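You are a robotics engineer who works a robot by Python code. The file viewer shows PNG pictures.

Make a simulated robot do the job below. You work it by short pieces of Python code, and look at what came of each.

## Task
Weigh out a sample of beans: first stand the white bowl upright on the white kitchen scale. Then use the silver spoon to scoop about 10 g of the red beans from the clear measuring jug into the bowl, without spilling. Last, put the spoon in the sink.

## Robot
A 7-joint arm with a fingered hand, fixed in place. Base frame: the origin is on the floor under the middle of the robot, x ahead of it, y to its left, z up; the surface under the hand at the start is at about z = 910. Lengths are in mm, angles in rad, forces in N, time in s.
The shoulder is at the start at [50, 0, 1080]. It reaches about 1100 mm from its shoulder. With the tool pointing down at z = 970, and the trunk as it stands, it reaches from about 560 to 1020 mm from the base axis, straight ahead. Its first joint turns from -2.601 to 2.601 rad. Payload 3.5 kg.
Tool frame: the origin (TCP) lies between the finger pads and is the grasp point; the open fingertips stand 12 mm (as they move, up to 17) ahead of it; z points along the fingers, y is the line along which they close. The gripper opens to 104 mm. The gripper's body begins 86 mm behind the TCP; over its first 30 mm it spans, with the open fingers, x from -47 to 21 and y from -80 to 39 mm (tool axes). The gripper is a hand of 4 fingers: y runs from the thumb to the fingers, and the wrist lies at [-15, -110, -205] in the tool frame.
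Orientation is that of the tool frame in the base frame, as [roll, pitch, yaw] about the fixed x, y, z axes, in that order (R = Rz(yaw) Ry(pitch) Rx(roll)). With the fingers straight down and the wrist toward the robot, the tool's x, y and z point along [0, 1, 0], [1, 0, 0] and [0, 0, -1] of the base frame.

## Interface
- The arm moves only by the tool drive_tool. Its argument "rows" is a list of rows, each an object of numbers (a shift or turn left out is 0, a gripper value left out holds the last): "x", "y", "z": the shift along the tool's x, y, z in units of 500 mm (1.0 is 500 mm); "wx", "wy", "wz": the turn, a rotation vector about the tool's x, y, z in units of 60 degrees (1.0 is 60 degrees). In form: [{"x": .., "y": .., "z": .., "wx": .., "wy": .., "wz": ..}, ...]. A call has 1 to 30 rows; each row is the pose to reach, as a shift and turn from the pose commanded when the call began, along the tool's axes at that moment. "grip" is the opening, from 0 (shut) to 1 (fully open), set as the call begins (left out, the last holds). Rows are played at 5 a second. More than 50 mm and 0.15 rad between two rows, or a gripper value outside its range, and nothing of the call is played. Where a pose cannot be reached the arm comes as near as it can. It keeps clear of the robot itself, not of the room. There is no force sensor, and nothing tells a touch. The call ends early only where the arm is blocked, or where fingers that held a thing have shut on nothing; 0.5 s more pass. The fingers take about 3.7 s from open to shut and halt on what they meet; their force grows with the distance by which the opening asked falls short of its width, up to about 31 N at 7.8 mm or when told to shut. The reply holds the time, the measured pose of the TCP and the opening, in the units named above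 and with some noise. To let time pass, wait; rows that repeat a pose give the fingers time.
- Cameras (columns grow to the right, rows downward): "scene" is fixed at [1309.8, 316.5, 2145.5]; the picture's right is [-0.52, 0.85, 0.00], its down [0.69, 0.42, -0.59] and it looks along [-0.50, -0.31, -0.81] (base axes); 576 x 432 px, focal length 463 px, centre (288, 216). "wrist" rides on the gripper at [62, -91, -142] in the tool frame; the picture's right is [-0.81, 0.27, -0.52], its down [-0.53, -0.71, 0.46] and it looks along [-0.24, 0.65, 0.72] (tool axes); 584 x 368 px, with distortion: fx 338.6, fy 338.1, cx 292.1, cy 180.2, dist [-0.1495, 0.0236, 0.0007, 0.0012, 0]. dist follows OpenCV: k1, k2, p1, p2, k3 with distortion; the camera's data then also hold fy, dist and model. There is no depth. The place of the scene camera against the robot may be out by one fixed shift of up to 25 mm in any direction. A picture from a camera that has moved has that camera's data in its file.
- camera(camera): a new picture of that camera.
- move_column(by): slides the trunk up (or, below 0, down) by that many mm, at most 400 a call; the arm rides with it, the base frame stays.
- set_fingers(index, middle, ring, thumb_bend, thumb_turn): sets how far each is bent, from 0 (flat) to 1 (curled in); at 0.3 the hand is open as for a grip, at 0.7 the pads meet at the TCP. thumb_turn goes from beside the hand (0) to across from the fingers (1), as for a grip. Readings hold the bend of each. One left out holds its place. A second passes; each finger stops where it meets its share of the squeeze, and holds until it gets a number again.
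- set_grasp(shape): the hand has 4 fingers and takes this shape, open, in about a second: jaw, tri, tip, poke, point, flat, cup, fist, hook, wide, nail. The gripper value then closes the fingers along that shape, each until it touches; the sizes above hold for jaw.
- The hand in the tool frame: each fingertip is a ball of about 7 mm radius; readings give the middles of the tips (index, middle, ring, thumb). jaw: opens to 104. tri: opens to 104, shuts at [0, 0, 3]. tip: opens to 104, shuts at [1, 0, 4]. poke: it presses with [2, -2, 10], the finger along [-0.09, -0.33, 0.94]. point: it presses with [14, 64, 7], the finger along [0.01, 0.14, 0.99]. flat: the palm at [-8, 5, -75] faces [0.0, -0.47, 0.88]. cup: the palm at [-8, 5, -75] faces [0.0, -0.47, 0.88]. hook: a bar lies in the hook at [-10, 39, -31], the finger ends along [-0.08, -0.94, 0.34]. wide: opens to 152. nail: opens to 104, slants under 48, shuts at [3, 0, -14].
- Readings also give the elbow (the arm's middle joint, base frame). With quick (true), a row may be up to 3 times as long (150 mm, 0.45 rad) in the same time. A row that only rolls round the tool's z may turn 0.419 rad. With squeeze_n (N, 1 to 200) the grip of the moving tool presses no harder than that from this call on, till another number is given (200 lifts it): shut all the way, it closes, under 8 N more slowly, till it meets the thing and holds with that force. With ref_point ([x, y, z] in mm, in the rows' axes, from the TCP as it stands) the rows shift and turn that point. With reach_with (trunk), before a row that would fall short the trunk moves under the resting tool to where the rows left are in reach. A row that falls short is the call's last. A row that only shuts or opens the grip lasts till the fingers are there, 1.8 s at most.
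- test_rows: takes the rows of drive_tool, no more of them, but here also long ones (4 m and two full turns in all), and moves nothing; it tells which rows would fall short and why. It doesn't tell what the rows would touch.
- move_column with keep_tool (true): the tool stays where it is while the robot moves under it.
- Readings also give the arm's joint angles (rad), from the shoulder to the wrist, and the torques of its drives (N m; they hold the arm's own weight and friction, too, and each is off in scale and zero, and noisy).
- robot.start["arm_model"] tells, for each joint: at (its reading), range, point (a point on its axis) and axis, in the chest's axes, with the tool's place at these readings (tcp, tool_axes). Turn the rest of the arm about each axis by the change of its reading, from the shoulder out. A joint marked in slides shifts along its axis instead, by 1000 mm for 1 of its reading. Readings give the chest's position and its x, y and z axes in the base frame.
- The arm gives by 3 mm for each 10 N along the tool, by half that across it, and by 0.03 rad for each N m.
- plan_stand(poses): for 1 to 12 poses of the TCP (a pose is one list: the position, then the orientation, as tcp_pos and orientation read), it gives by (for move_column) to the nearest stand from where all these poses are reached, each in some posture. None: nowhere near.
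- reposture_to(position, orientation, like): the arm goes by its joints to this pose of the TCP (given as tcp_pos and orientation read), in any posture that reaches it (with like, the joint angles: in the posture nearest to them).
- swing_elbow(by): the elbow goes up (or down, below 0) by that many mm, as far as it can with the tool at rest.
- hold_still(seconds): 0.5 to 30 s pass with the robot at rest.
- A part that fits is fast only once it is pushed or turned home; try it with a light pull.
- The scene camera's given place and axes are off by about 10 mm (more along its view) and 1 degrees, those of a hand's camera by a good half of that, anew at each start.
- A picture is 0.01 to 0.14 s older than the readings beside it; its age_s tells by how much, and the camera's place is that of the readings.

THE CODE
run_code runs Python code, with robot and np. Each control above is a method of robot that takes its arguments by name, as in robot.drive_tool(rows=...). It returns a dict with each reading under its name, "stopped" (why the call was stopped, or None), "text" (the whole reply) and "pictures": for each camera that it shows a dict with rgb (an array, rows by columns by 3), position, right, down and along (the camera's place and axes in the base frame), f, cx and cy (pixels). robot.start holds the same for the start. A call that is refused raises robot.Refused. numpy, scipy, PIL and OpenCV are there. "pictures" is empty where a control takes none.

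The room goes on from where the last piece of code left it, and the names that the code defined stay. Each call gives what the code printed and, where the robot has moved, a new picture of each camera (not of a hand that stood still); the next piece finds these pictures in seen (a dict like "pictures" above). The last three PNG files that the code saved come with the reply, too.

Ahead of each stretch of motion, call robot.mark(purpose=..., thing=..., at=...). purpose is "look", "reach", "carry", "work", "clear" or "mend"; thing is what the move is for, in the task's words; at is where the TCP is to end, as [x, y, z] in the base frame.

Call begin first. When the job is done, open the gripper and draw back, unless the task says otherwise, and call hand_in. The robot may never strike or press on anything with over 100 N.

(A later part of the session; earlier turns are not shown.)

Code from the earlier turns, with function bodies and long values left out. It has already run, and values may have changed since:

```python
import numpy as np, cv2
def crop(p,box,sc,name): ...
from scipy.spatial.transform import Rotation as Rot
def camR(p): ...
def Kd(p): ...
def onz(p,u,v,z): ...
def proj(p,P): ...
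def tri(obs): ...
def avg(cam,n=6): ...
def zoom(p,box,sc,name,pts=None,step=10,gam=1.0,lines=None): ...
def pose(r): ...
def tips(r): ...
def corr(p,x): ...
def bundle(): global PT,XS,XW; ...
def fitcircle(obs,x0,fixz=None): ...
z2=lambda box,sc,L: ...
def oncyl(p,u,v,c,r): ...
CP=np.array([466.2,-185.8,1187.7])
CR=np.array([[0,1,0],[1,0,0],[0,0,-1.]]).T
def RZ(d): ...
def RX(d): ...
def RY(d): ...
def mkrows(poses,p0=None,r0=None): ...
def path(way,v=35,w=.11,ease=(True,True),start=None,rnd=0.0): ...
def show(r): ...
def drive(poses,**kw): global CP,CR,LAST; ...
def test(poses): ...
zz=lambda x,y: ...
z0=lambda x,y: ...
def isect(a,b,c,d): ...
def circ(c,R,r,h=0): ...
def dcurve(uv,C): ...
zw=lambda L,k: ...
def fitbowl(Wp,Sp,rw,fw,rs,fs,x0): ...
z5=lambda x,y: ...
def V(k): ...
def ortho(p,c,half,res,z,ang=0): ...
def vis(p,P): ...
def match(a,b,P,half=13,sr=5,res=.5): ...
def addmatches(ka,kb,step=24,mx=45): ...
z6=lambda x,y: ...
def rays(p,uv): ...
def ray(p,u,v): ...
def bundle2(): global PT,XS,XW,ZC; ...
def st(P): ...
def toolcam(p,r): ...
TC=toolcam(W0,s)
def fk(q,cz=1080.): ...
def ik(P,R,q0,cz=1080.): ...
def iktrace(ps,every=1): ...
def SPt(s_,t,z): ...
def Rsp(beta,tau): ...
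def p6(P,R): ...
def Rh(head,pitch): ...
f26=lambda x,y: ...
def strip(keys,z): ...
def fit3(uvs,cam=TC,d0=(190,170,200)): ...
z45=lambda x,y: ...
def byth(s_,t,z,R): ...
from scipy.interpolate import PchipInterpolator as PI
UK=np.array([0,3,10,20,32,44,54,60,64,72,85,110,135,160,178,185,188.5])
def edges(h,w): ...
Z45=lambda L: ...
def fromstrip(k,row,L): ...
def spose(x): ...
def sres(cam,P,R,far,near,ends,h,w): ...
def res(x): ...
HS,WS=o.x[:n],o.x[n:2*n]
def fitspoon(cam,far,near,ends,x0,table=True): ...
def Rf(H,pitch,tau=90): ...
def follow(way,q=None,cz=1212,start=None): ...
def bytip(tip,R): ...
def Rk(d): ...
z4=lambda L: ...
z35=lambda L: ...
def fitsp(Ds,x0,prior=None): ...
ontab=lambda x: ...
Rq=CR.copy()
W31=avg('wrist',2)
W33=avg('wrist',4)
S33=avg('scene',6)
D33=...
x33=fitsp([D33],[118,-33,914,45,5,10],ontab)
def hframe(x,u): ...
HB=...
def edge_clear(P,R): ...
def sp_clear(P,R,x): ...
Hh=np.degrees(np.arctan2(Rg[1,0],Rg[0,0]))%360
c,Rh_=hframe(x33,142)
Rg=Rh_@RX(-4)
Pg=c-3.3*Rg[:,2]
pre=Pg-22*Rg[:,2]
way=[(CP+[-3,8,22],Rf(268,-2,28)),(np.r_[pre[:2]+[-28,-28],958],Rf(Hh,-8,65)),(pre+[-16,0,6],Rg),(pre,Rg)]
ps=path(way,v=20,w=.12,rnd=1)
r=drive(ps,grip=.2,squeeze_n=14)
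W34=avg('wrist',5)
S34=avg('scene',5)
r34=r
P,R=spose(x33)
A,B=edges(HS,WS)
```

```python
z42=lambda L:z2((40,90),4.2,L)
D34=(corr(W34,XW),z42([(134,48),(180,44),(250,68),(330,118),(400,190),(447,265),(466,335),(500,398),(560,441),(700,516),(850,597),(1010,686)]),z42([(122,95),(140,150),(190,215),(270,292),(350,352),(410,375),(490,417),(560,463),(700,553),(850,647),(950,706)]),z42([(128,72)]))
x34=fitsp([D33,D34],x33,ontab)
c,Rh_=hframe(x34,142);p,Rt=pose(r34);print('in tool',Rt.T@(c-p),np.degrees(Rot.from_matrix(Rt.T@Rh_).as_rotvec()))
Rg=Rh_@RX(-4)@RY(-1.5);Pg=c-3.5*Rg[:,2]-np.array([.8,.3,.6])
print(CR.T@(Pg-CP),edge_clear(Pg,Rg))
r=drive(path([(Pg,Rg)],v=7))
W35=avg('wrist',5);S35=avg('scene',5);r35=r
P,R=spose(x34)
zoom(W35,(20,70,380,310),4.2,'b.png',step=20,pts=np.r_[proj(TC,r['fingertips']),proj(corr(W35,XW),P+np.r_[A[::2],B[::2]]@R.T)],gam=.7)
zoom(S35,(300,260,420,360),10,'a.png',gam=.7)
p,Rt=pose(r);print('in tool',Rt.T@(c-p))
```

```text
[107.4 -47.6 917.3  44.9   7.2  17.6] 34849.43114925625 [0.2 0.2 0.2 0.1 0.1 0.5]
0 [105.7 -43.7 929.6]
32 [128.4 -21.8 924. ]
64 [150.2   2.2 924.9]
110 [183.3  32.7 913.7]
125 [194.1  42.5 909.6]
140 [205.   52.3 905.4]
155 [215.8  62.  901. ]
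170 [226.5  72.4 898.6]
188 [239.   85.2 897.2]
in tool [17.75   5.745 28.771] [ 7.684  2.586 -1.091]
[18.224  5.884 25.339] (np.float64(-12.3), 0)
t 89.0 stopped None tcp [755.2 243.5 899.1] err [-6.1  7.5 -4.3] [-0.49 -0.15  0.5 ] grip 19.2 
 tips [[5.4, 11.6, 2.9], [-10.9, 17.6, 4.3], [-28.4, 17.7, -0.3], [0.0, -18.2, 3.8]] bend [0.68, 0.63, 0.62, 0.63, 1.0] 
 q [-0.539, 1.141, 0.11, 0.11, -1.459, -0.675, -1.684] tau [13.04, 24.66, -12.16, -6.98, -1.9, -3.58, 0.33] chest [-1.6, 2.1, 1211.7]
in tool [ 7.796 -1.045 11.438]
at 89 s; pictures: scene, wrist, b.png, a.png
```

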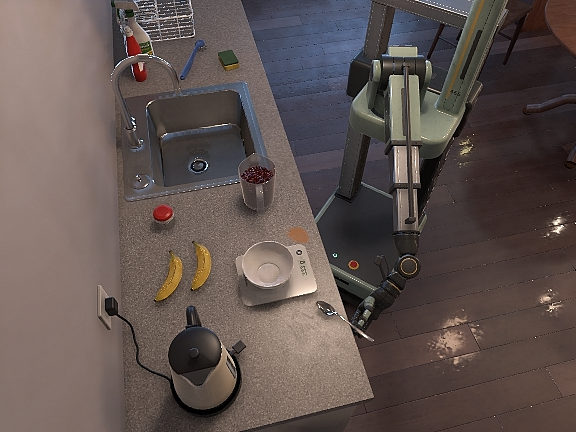

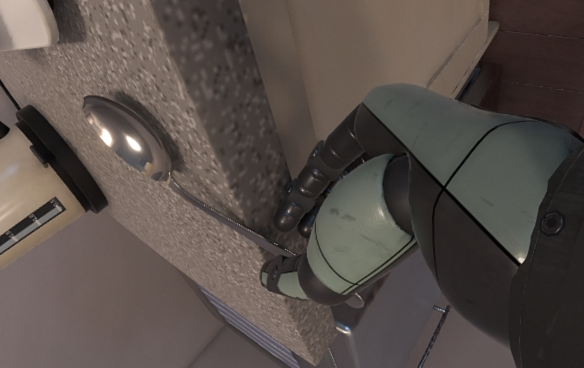

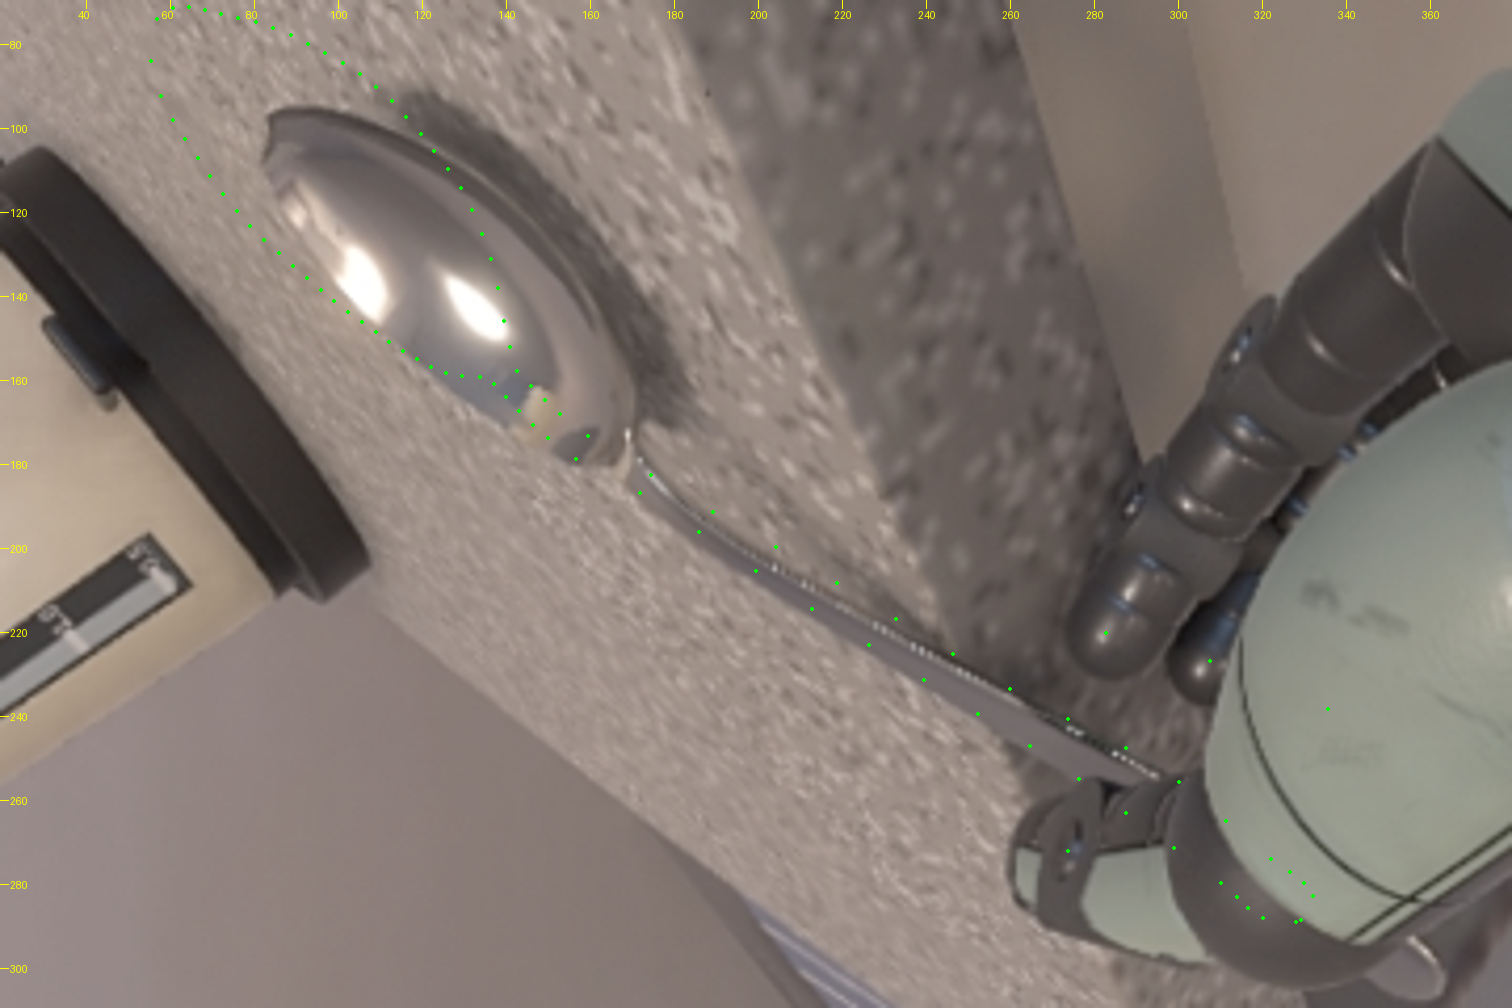

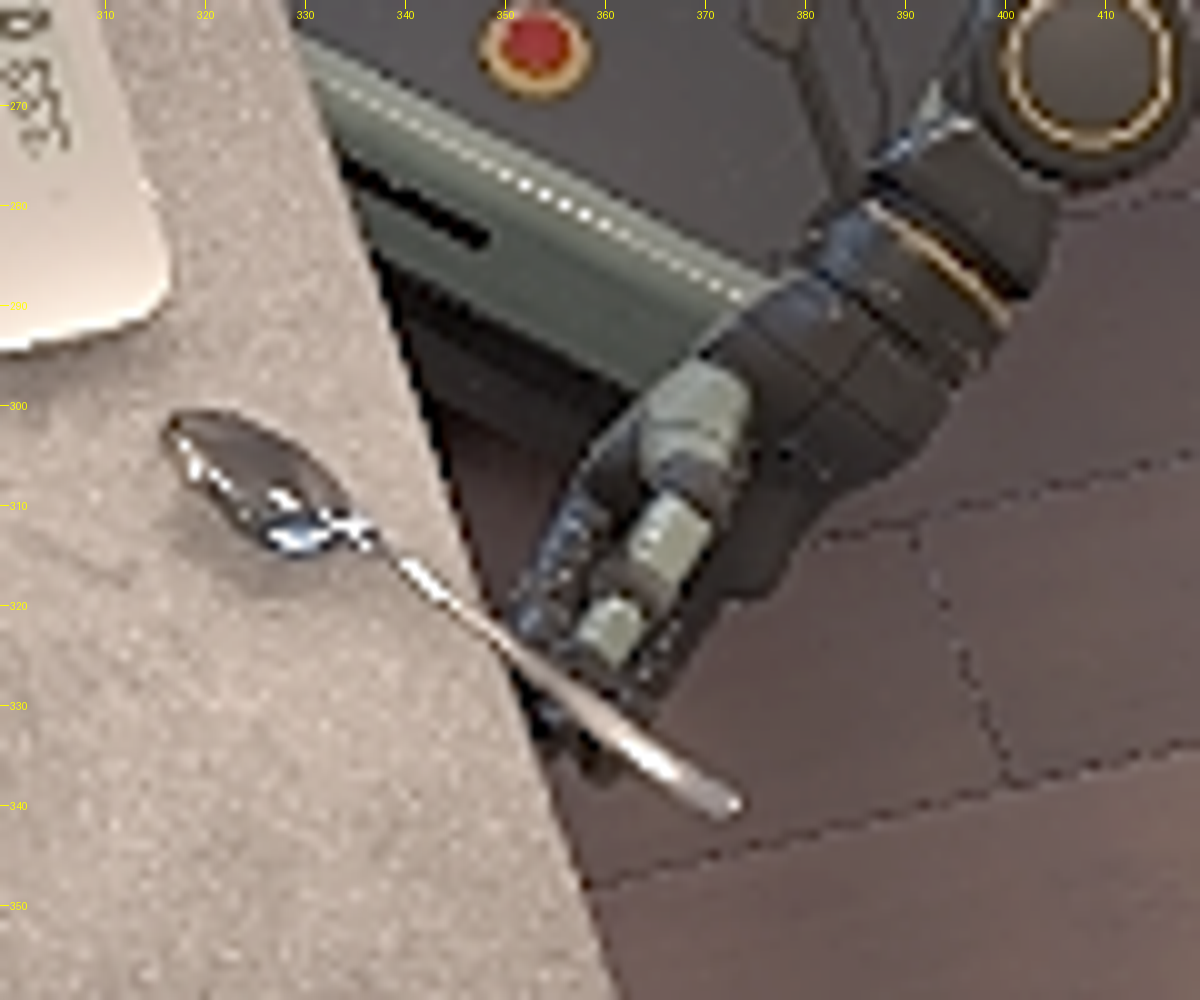

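```python
def sres(cam,P,R,far,near,ends,h,w):
    A,B=edges(h,w);o=[]
    if len(far):o.append(dcurve(far,proj(cam,P+A@R.T)))
    if len(near):o.append(dcurve(near,proj(cam,P+B@R.T)))
    if ends:o.append((proj(cam,P+np.array([[0,0,w[0]],[188.5,0,w[-1]]])[:len(ends)]@R.T)-ends).ravel()*.6)
    return np.concatenate(o)
z42b=lambda L:z2((20,70),4.2,L)
D35=(corr(W35,XW),z42b([(270,114),(320,106),(400,128),(490,185),(570,265),(620,345),(637,420),(680,500),(780,568),(900,638),(1050,718),(1160,774)]),z42b([(261,160),(282,220),(335,290),(420,372),(510,436),(580,466),(670,517),(780,590),(900,665),(1040,754)]),z42b([(266,137),(1440,990)]))
x34=fitsp([D33,D34,D35],x33,ontab)
c,Rh_=hframe(x34,143);p,Rt=pose(r35);print('in tool',Rt.T@(c-p),np.degrees(Rot.from_matrix(Rt.T@Rh_).as_rotvec()))
Rg=Rh_@RX(-4)@RY(-1.5);Pg=c-3.5*Rg[:,2]-np.array([.8,.3,.6])
print(CR.T@(Pg-CP),Pg-p,edge_clear(Pg,Rg),sp_clear(Pg,Rg,x34))
```

```text
[121.2 -35.1 914.5  47.7   7.4  16.6] 67.22226970397058 [0.2 0.2 0.1 0.1 0.1 0.4]
0 [119.5 -31.4 926.9]
32 [141.1  -8.4 921.2]
64 [161.8  16.5 922. ]
110 [193.3  48.6 910.5]
125 [203.6  59.  906.4]
140 [213.9  69.3 902.2]
155 [224.2  79.5 897.7]
170 [234.3  90.4 895.2]
188 [246.2 103.8 893.8]
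in tool [-11.582  -4.456   5.82 ] [ 4.272 -1.133  0.143]
[-19.161  -3.64   -5.637] [ 1.401 11.896  0.798] (np.float64(5.0), 0) 12.2
at 89 s; pictures: none, as the robot has not moved
```

```python
robot.mark(purpose='mend',thing='silver spoon',at=[float(v) for v in Pg])
Pg=Pg+[0,0,.7]
r=drive([((CP+Pg)/2+[-1.5,0,-1.5],Rg),(Pg,Rg)])
W36=avg('wrist',5);S36=avg('scene',5);r36=r
P,R=spose(x34)
zoom(W36,(20,70,380,310),4.2,'b.png',step=20,pts=np.r_[proj(TC,r['fingertips']),proj(corr(W36,XW),P+np.r_[A[::2],B[::2]]@R.T)],gam=.7)
zoom(S36,(330,290,400,360),16,'a.png',gam=.7)
p,Rt=pose(r);print('in tool',Rt.T@(c-p))
```

```text
t 90.0 stopped None tcp [756.7 258.5 900.2] err [ 0.1  3.1 -0.4] [-0.   -0.15  0.25] grip 20.3 
 tips [[8.3, 23.5, 5.9], [-10.9, 17.6, 4.3], [-28.4, 17.7, -0.3], [0.0, -18.2, 3.8]] bend [0.56, 0.63, 0.62, 0.63, 1.0] 
 q [-0.55, 1.145, 0.112, 0.112, -1.454, -0.646, -1.714] tau [1.6, 17.58, -14.33, -8.07, -0.54, -0.7, 0.07] chest [-1.0, 1.7, 1212.2]
in tool [2.76  0.679 4.143]
at 90 s; pictures: scene, wrist, b.png, a.png
```

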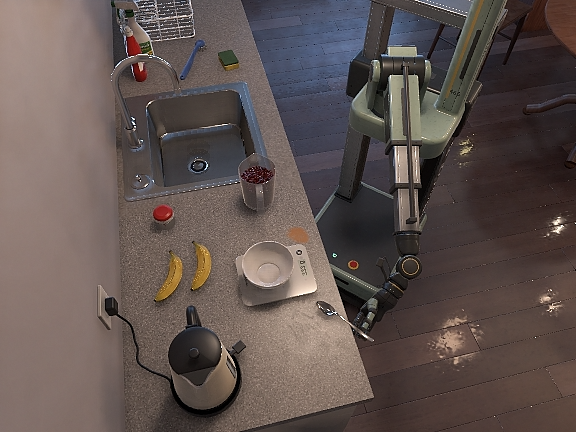

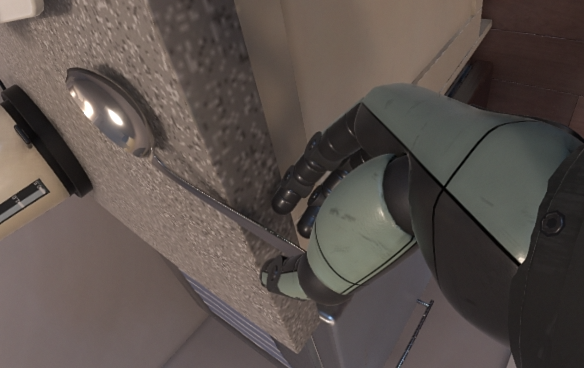

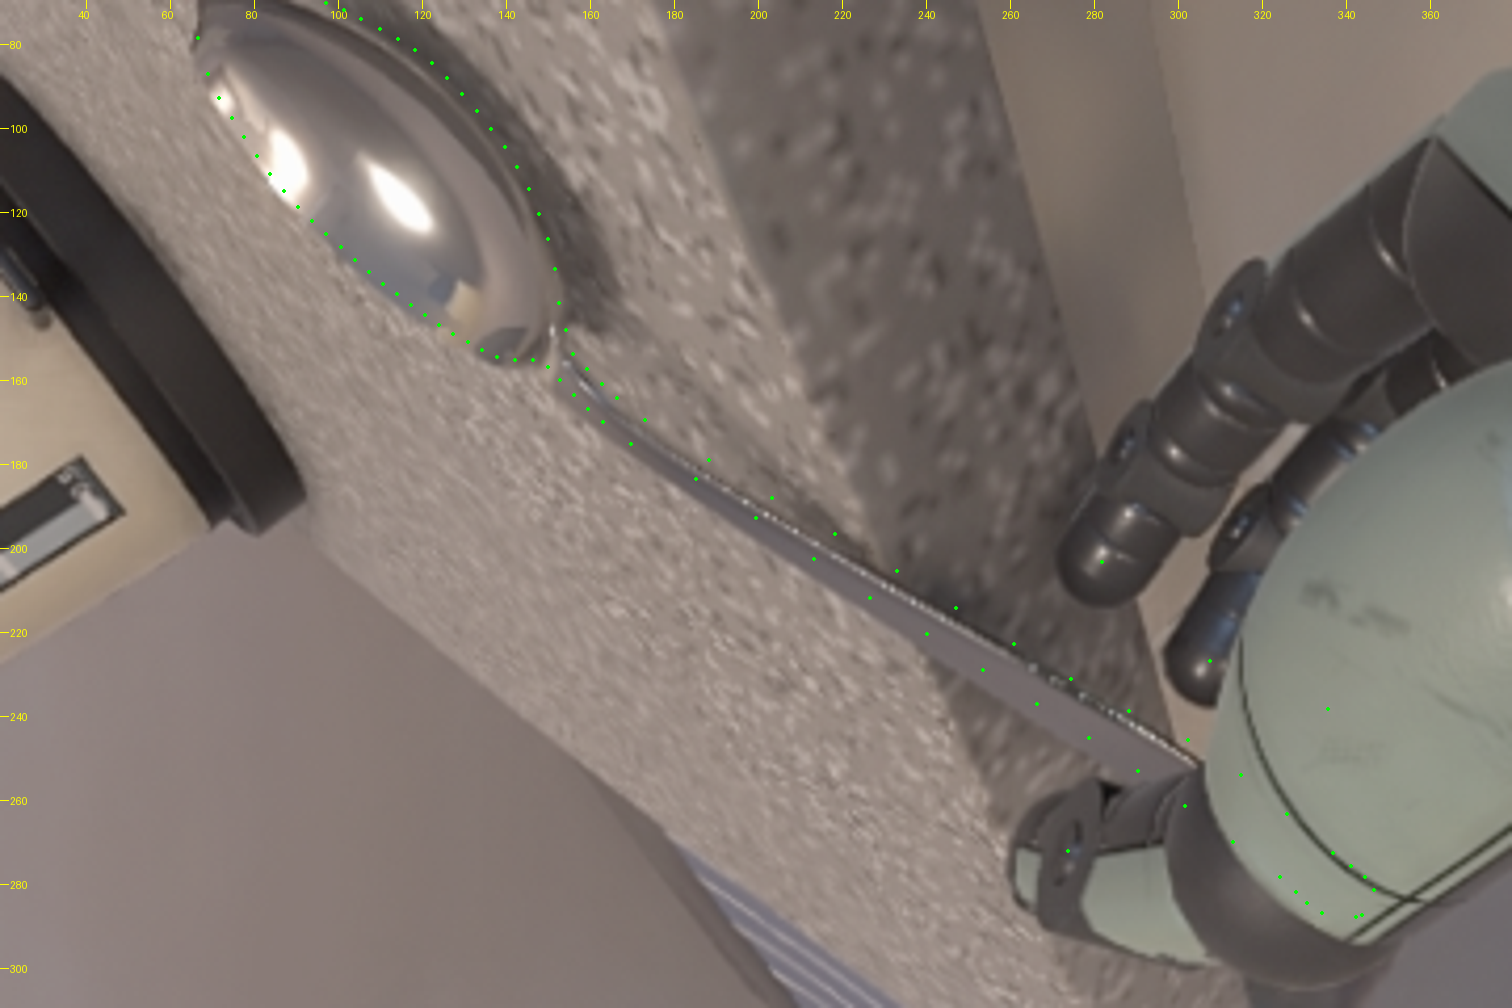

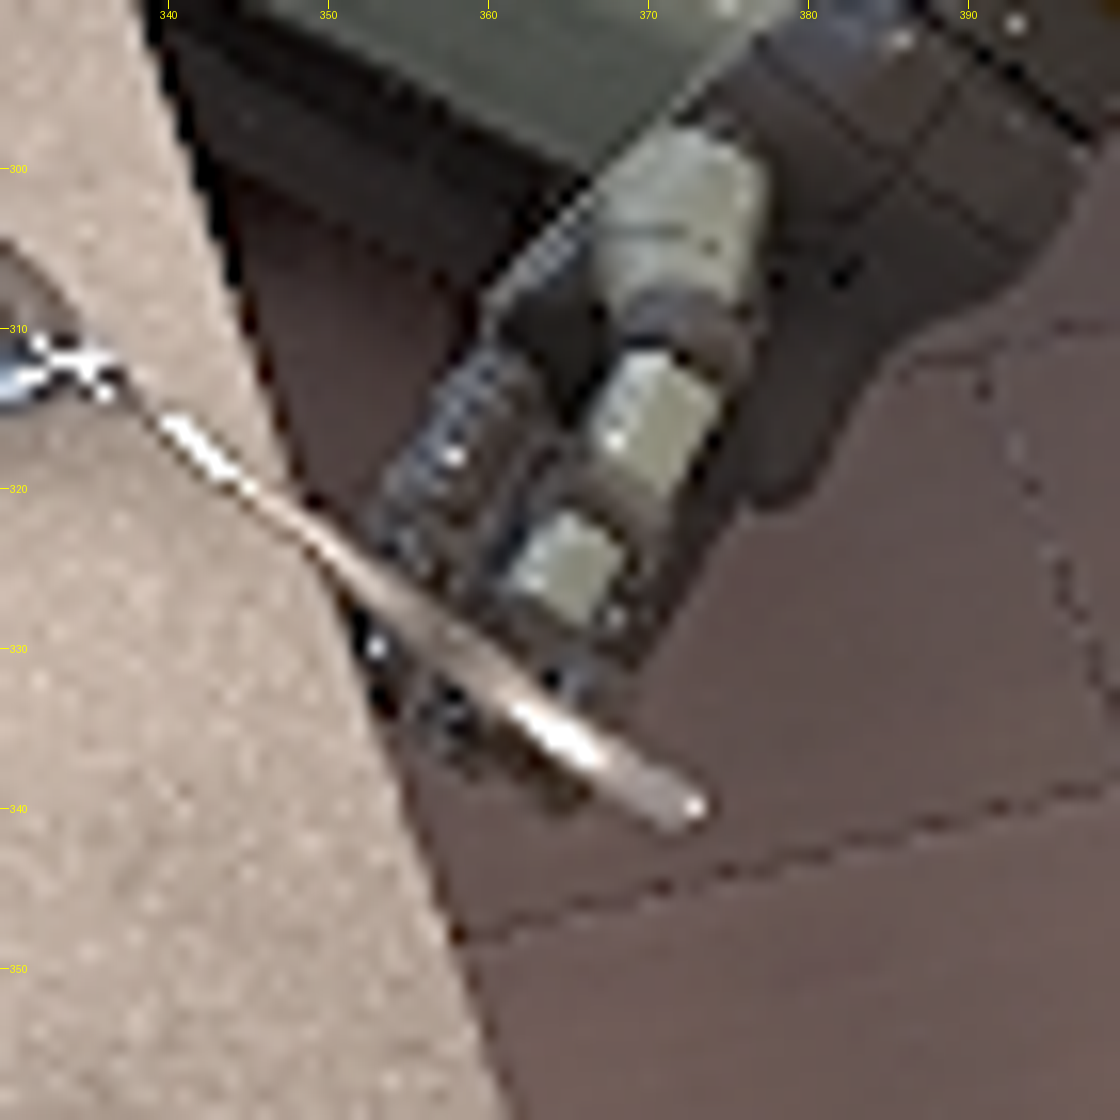

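```python
r=drive([(CP+CR@[-4.5,0,0],CR)])
W36=avg('wrist',5);S36=avg('scene',5);r36=r
zoom(W36,(20,50,380,310),4.2,'b.png',step=20,pts=np.r_[proj(TC,r['fingertips'])],gam=.7)
p,Rt=pose(r);print('in tool',Rt.T@(c-p))
zoom(S36,(330,290,400,360),16,'a.png',gam=.7,pts=proj(V('S0'),np.r_[tips(r),P+np.r_[A[::3],B[::3]]@R.T]))
```

```text
t 90.8 stopped None tcp [758.4 261.5 899.4] err [1.7 1.8 0.1] [ 0.09  0.06 -0.03] grip 20.2 
 tips [[6.4, 19.5, 5.0], [-10.9, 17.6, 4.3], [-28.4, 17.7, -0.3], [0.0, -18.2, 3.8]] bend [0.6, 0.63, 0.62, 0.62, 1.0] 
 q [-0.553, 1.147, 0.113, 0.113, -1.454, -0.651, -1.714] tau [-0.78, 17.41, -16.24, -10.76, -0.54, -0.48, -0.02] chest [-0.7, 1.7, 1212.2]
in tool [5.895 0.471 2.561]
at 91 s; pictures: scene, wrist, b.png, a.png
```

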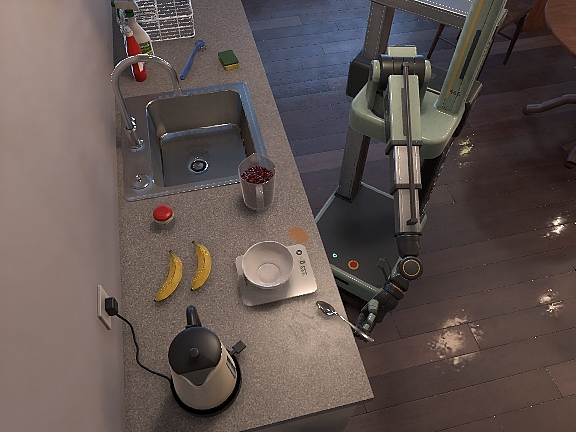

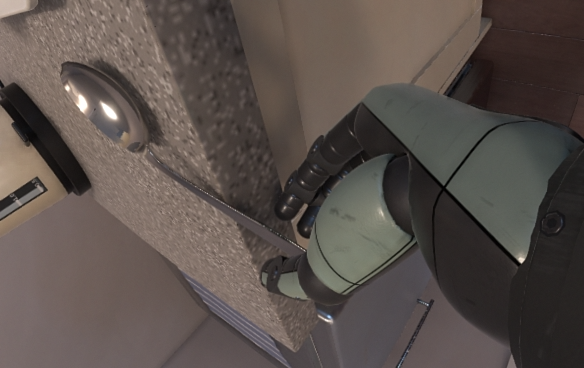

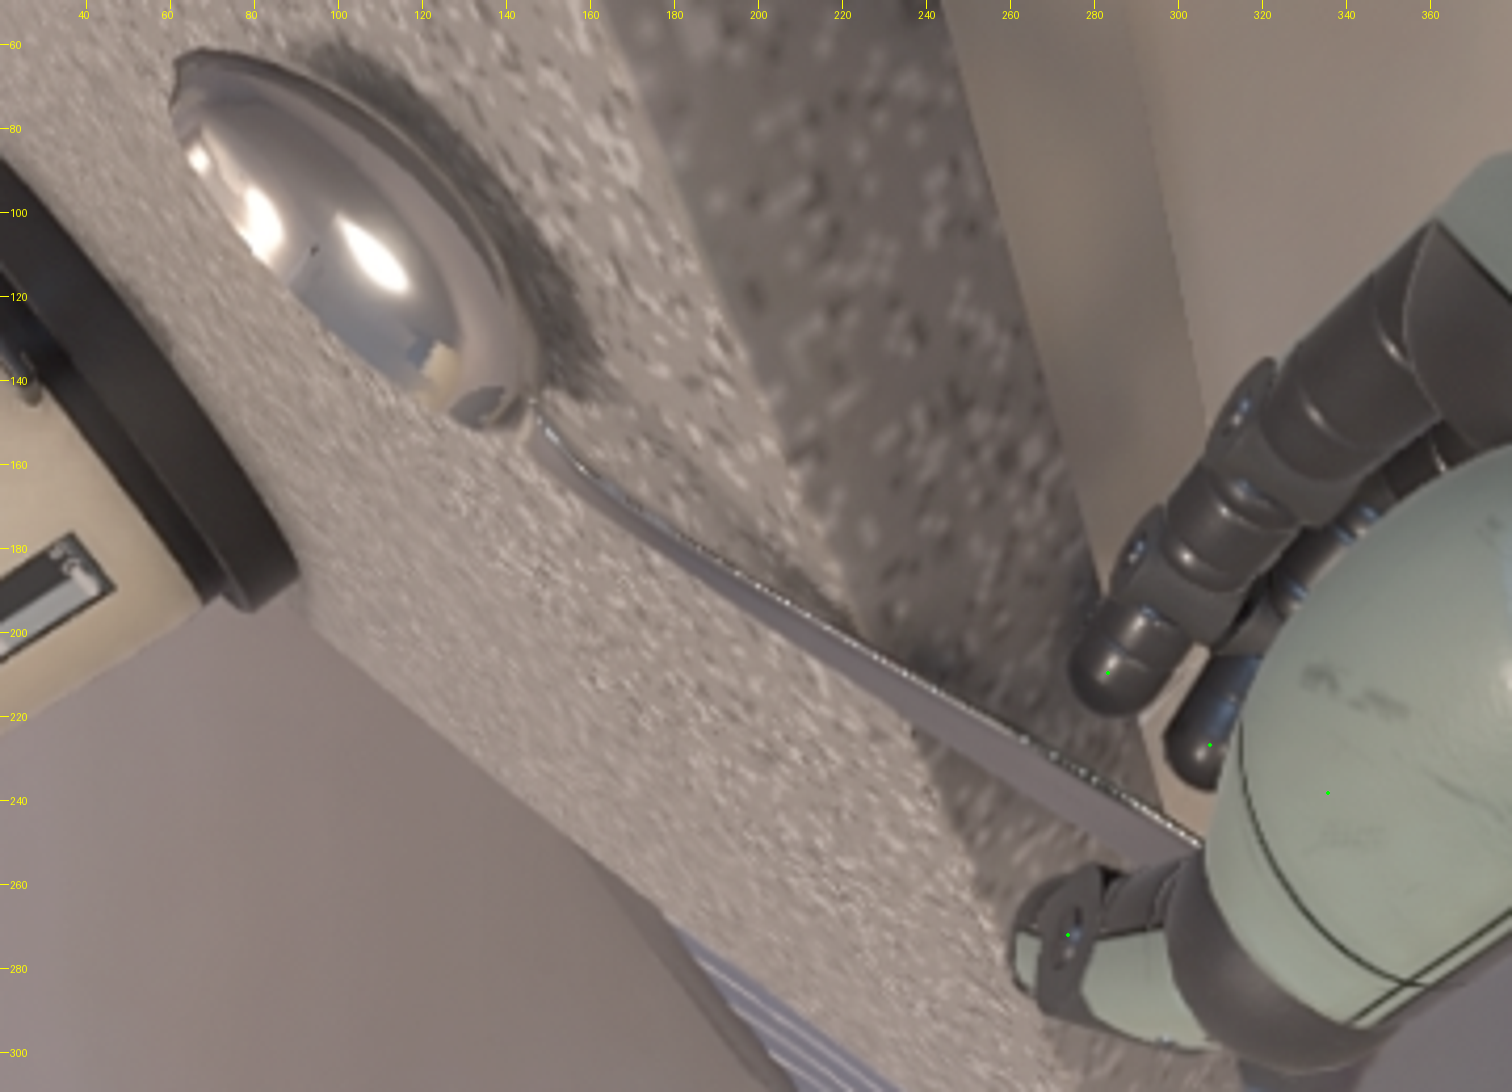

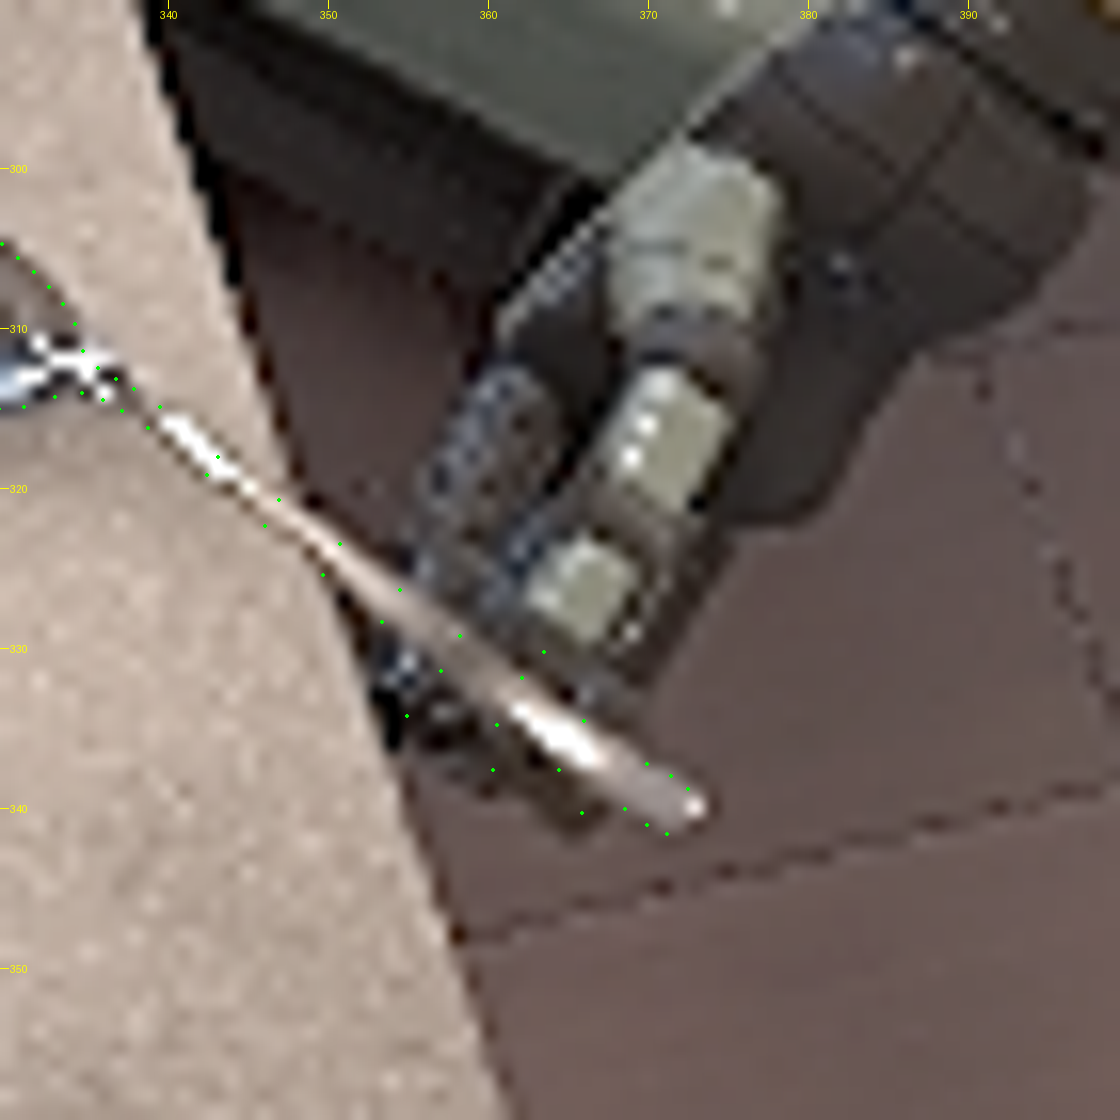

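```python
robot.mark(purpose='reach',thing='silver spoon',at=[float(v) for v in CP])
r=drive([(CP,CR)]*2,grip=0,squeeze_n=14)
W37=avg('wrist',3);S37=avg('scene',3);r37=r
zoom(W37,(20,50,380,310),4.2,'b.png',step=20,pts=np.r_[proj(TC,r['fingertips'])],gam=.7)
zoom(S37,(310,290,400,360),13,'a.png',gam=.7)
```

```text
t 92.4 stopped None tcp [758.2 261.6 899.4] err [1.5 1.9 0.1] [ 0.02 -0.06  0.17] grip 0.0 
 tips [[4.6, 3.3, 4.0], [-11.9, 4.5, 3.2], [-26.3, 1.9, 0.1], [-0.2, -9.7, 2.9]] bend [0.68, 0.71, 0.71, 0.7, 1.0] 
 q [-0.553, 1.147, 0.112, 0.112, -1.454, -0.651, -1.712] tau [-0.39, 17.96, -15.71, -10.64, -0.67, -0.57, 0.0] chest [-0.7, 1.7, 1212.2]
at 92 s; pictures: scene, wrist, b.png, a.png
```

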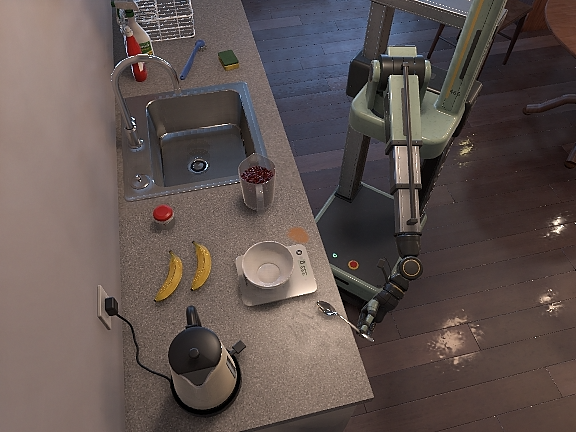

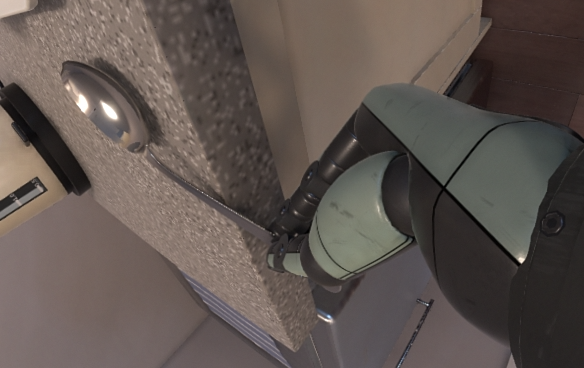

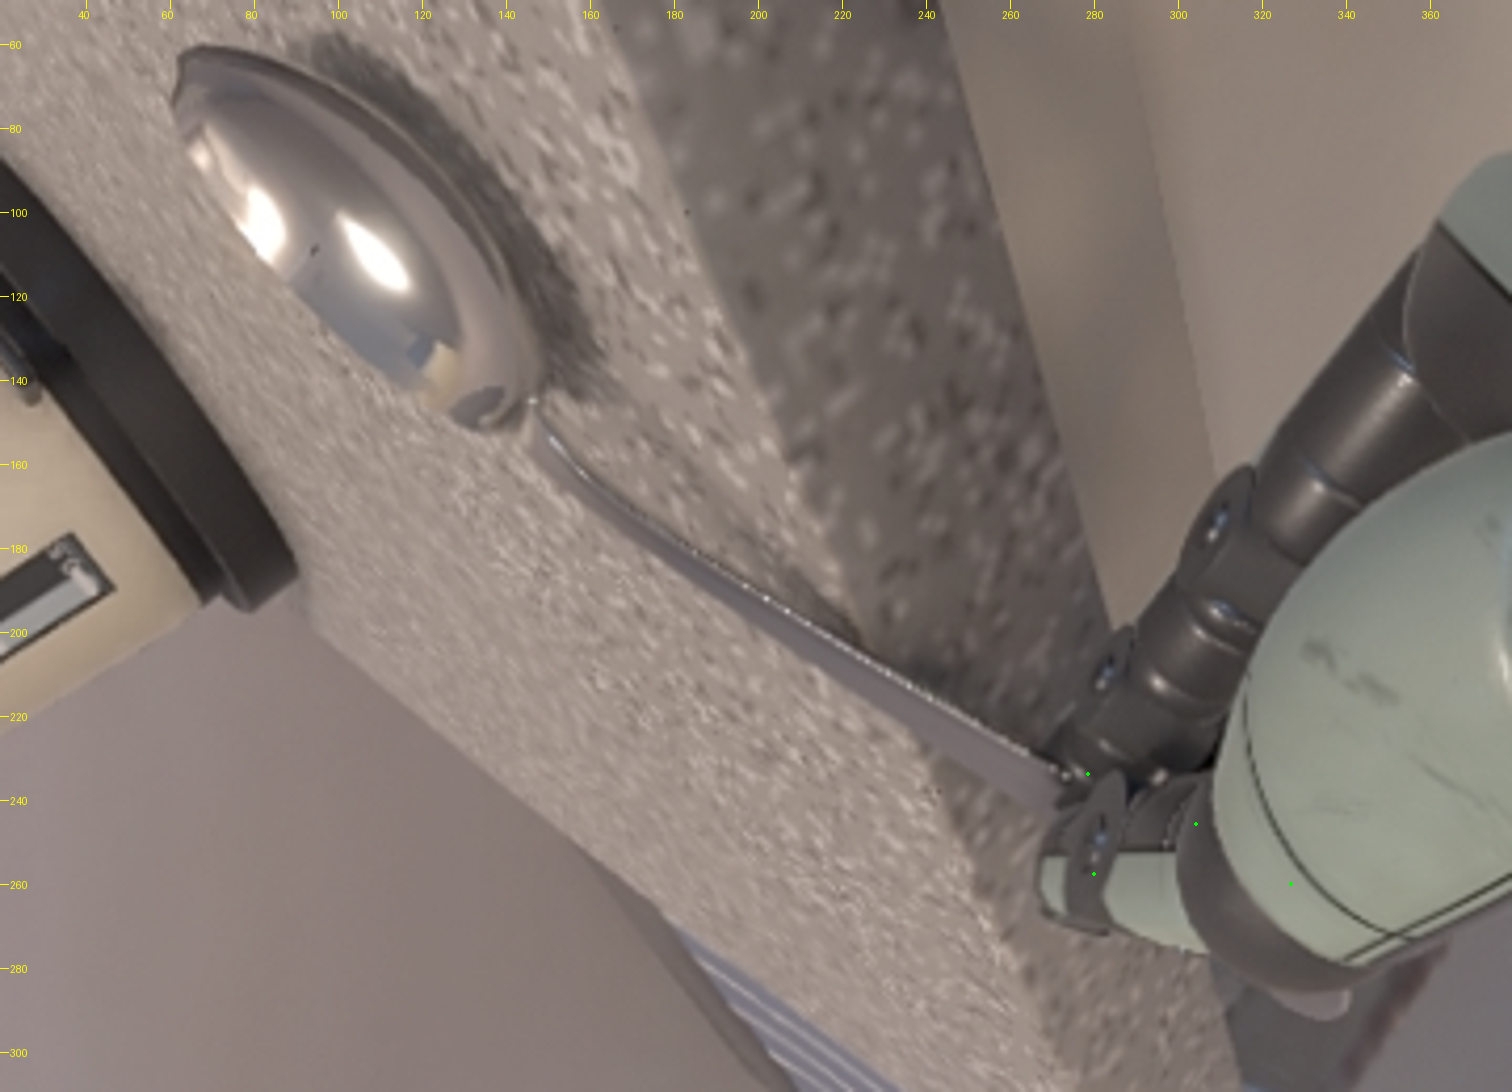

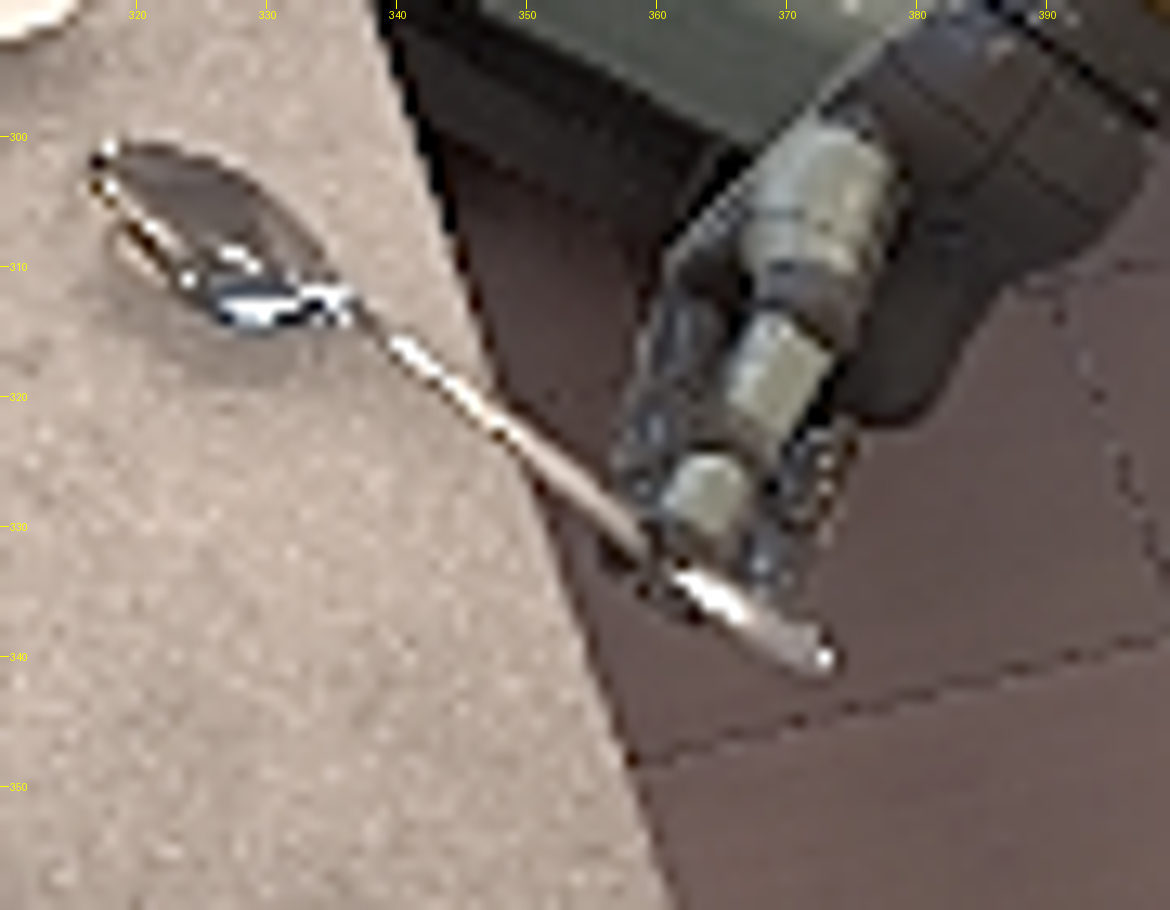

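```python
robot.mark(purpose='carry',thing='silver spoon',at=[600,-230,1130])
r=drive(path([(CP+[0,0,34],CR@RX(-6))],v=8))
W38=avg('wrist',3);S38=avg('scene',3);r38=r
zoom(W38,(20,20,380,310),4.2,'b.png',step=20,pts=np.r_[proj(TC,r['fingertips'])],gam=.7)
zoom(S38,(310,280,400,350),13,'a.png',gam=.7)
```

```text
t 94.0 stopped None tcp [756.9 261.4 933.3] err [0.2 1.7 0. ] [ 0.16 -0.04 -0.01] grip 0.0 
 tips [[4.6, 3.3, 4.0], [-11.5, 4.5, 1.8], [-26.3, 1.9, 0.1], [-0.2, -9.7, 2.9]] bend [0.68, 0.71, 0.71, 0.7, 1.0] 
 q [-0.559, 1.236, 0.106, 0.106, -1.189, -0.707, -1.97] tau [-0.81, 19.03, -13.24, -8.97, -0.66, -0.29, -0.03] chest [-0.6, 1.7, 1212.2]
at 94 s; pictures: scene, wrist, b.png, a.png
```

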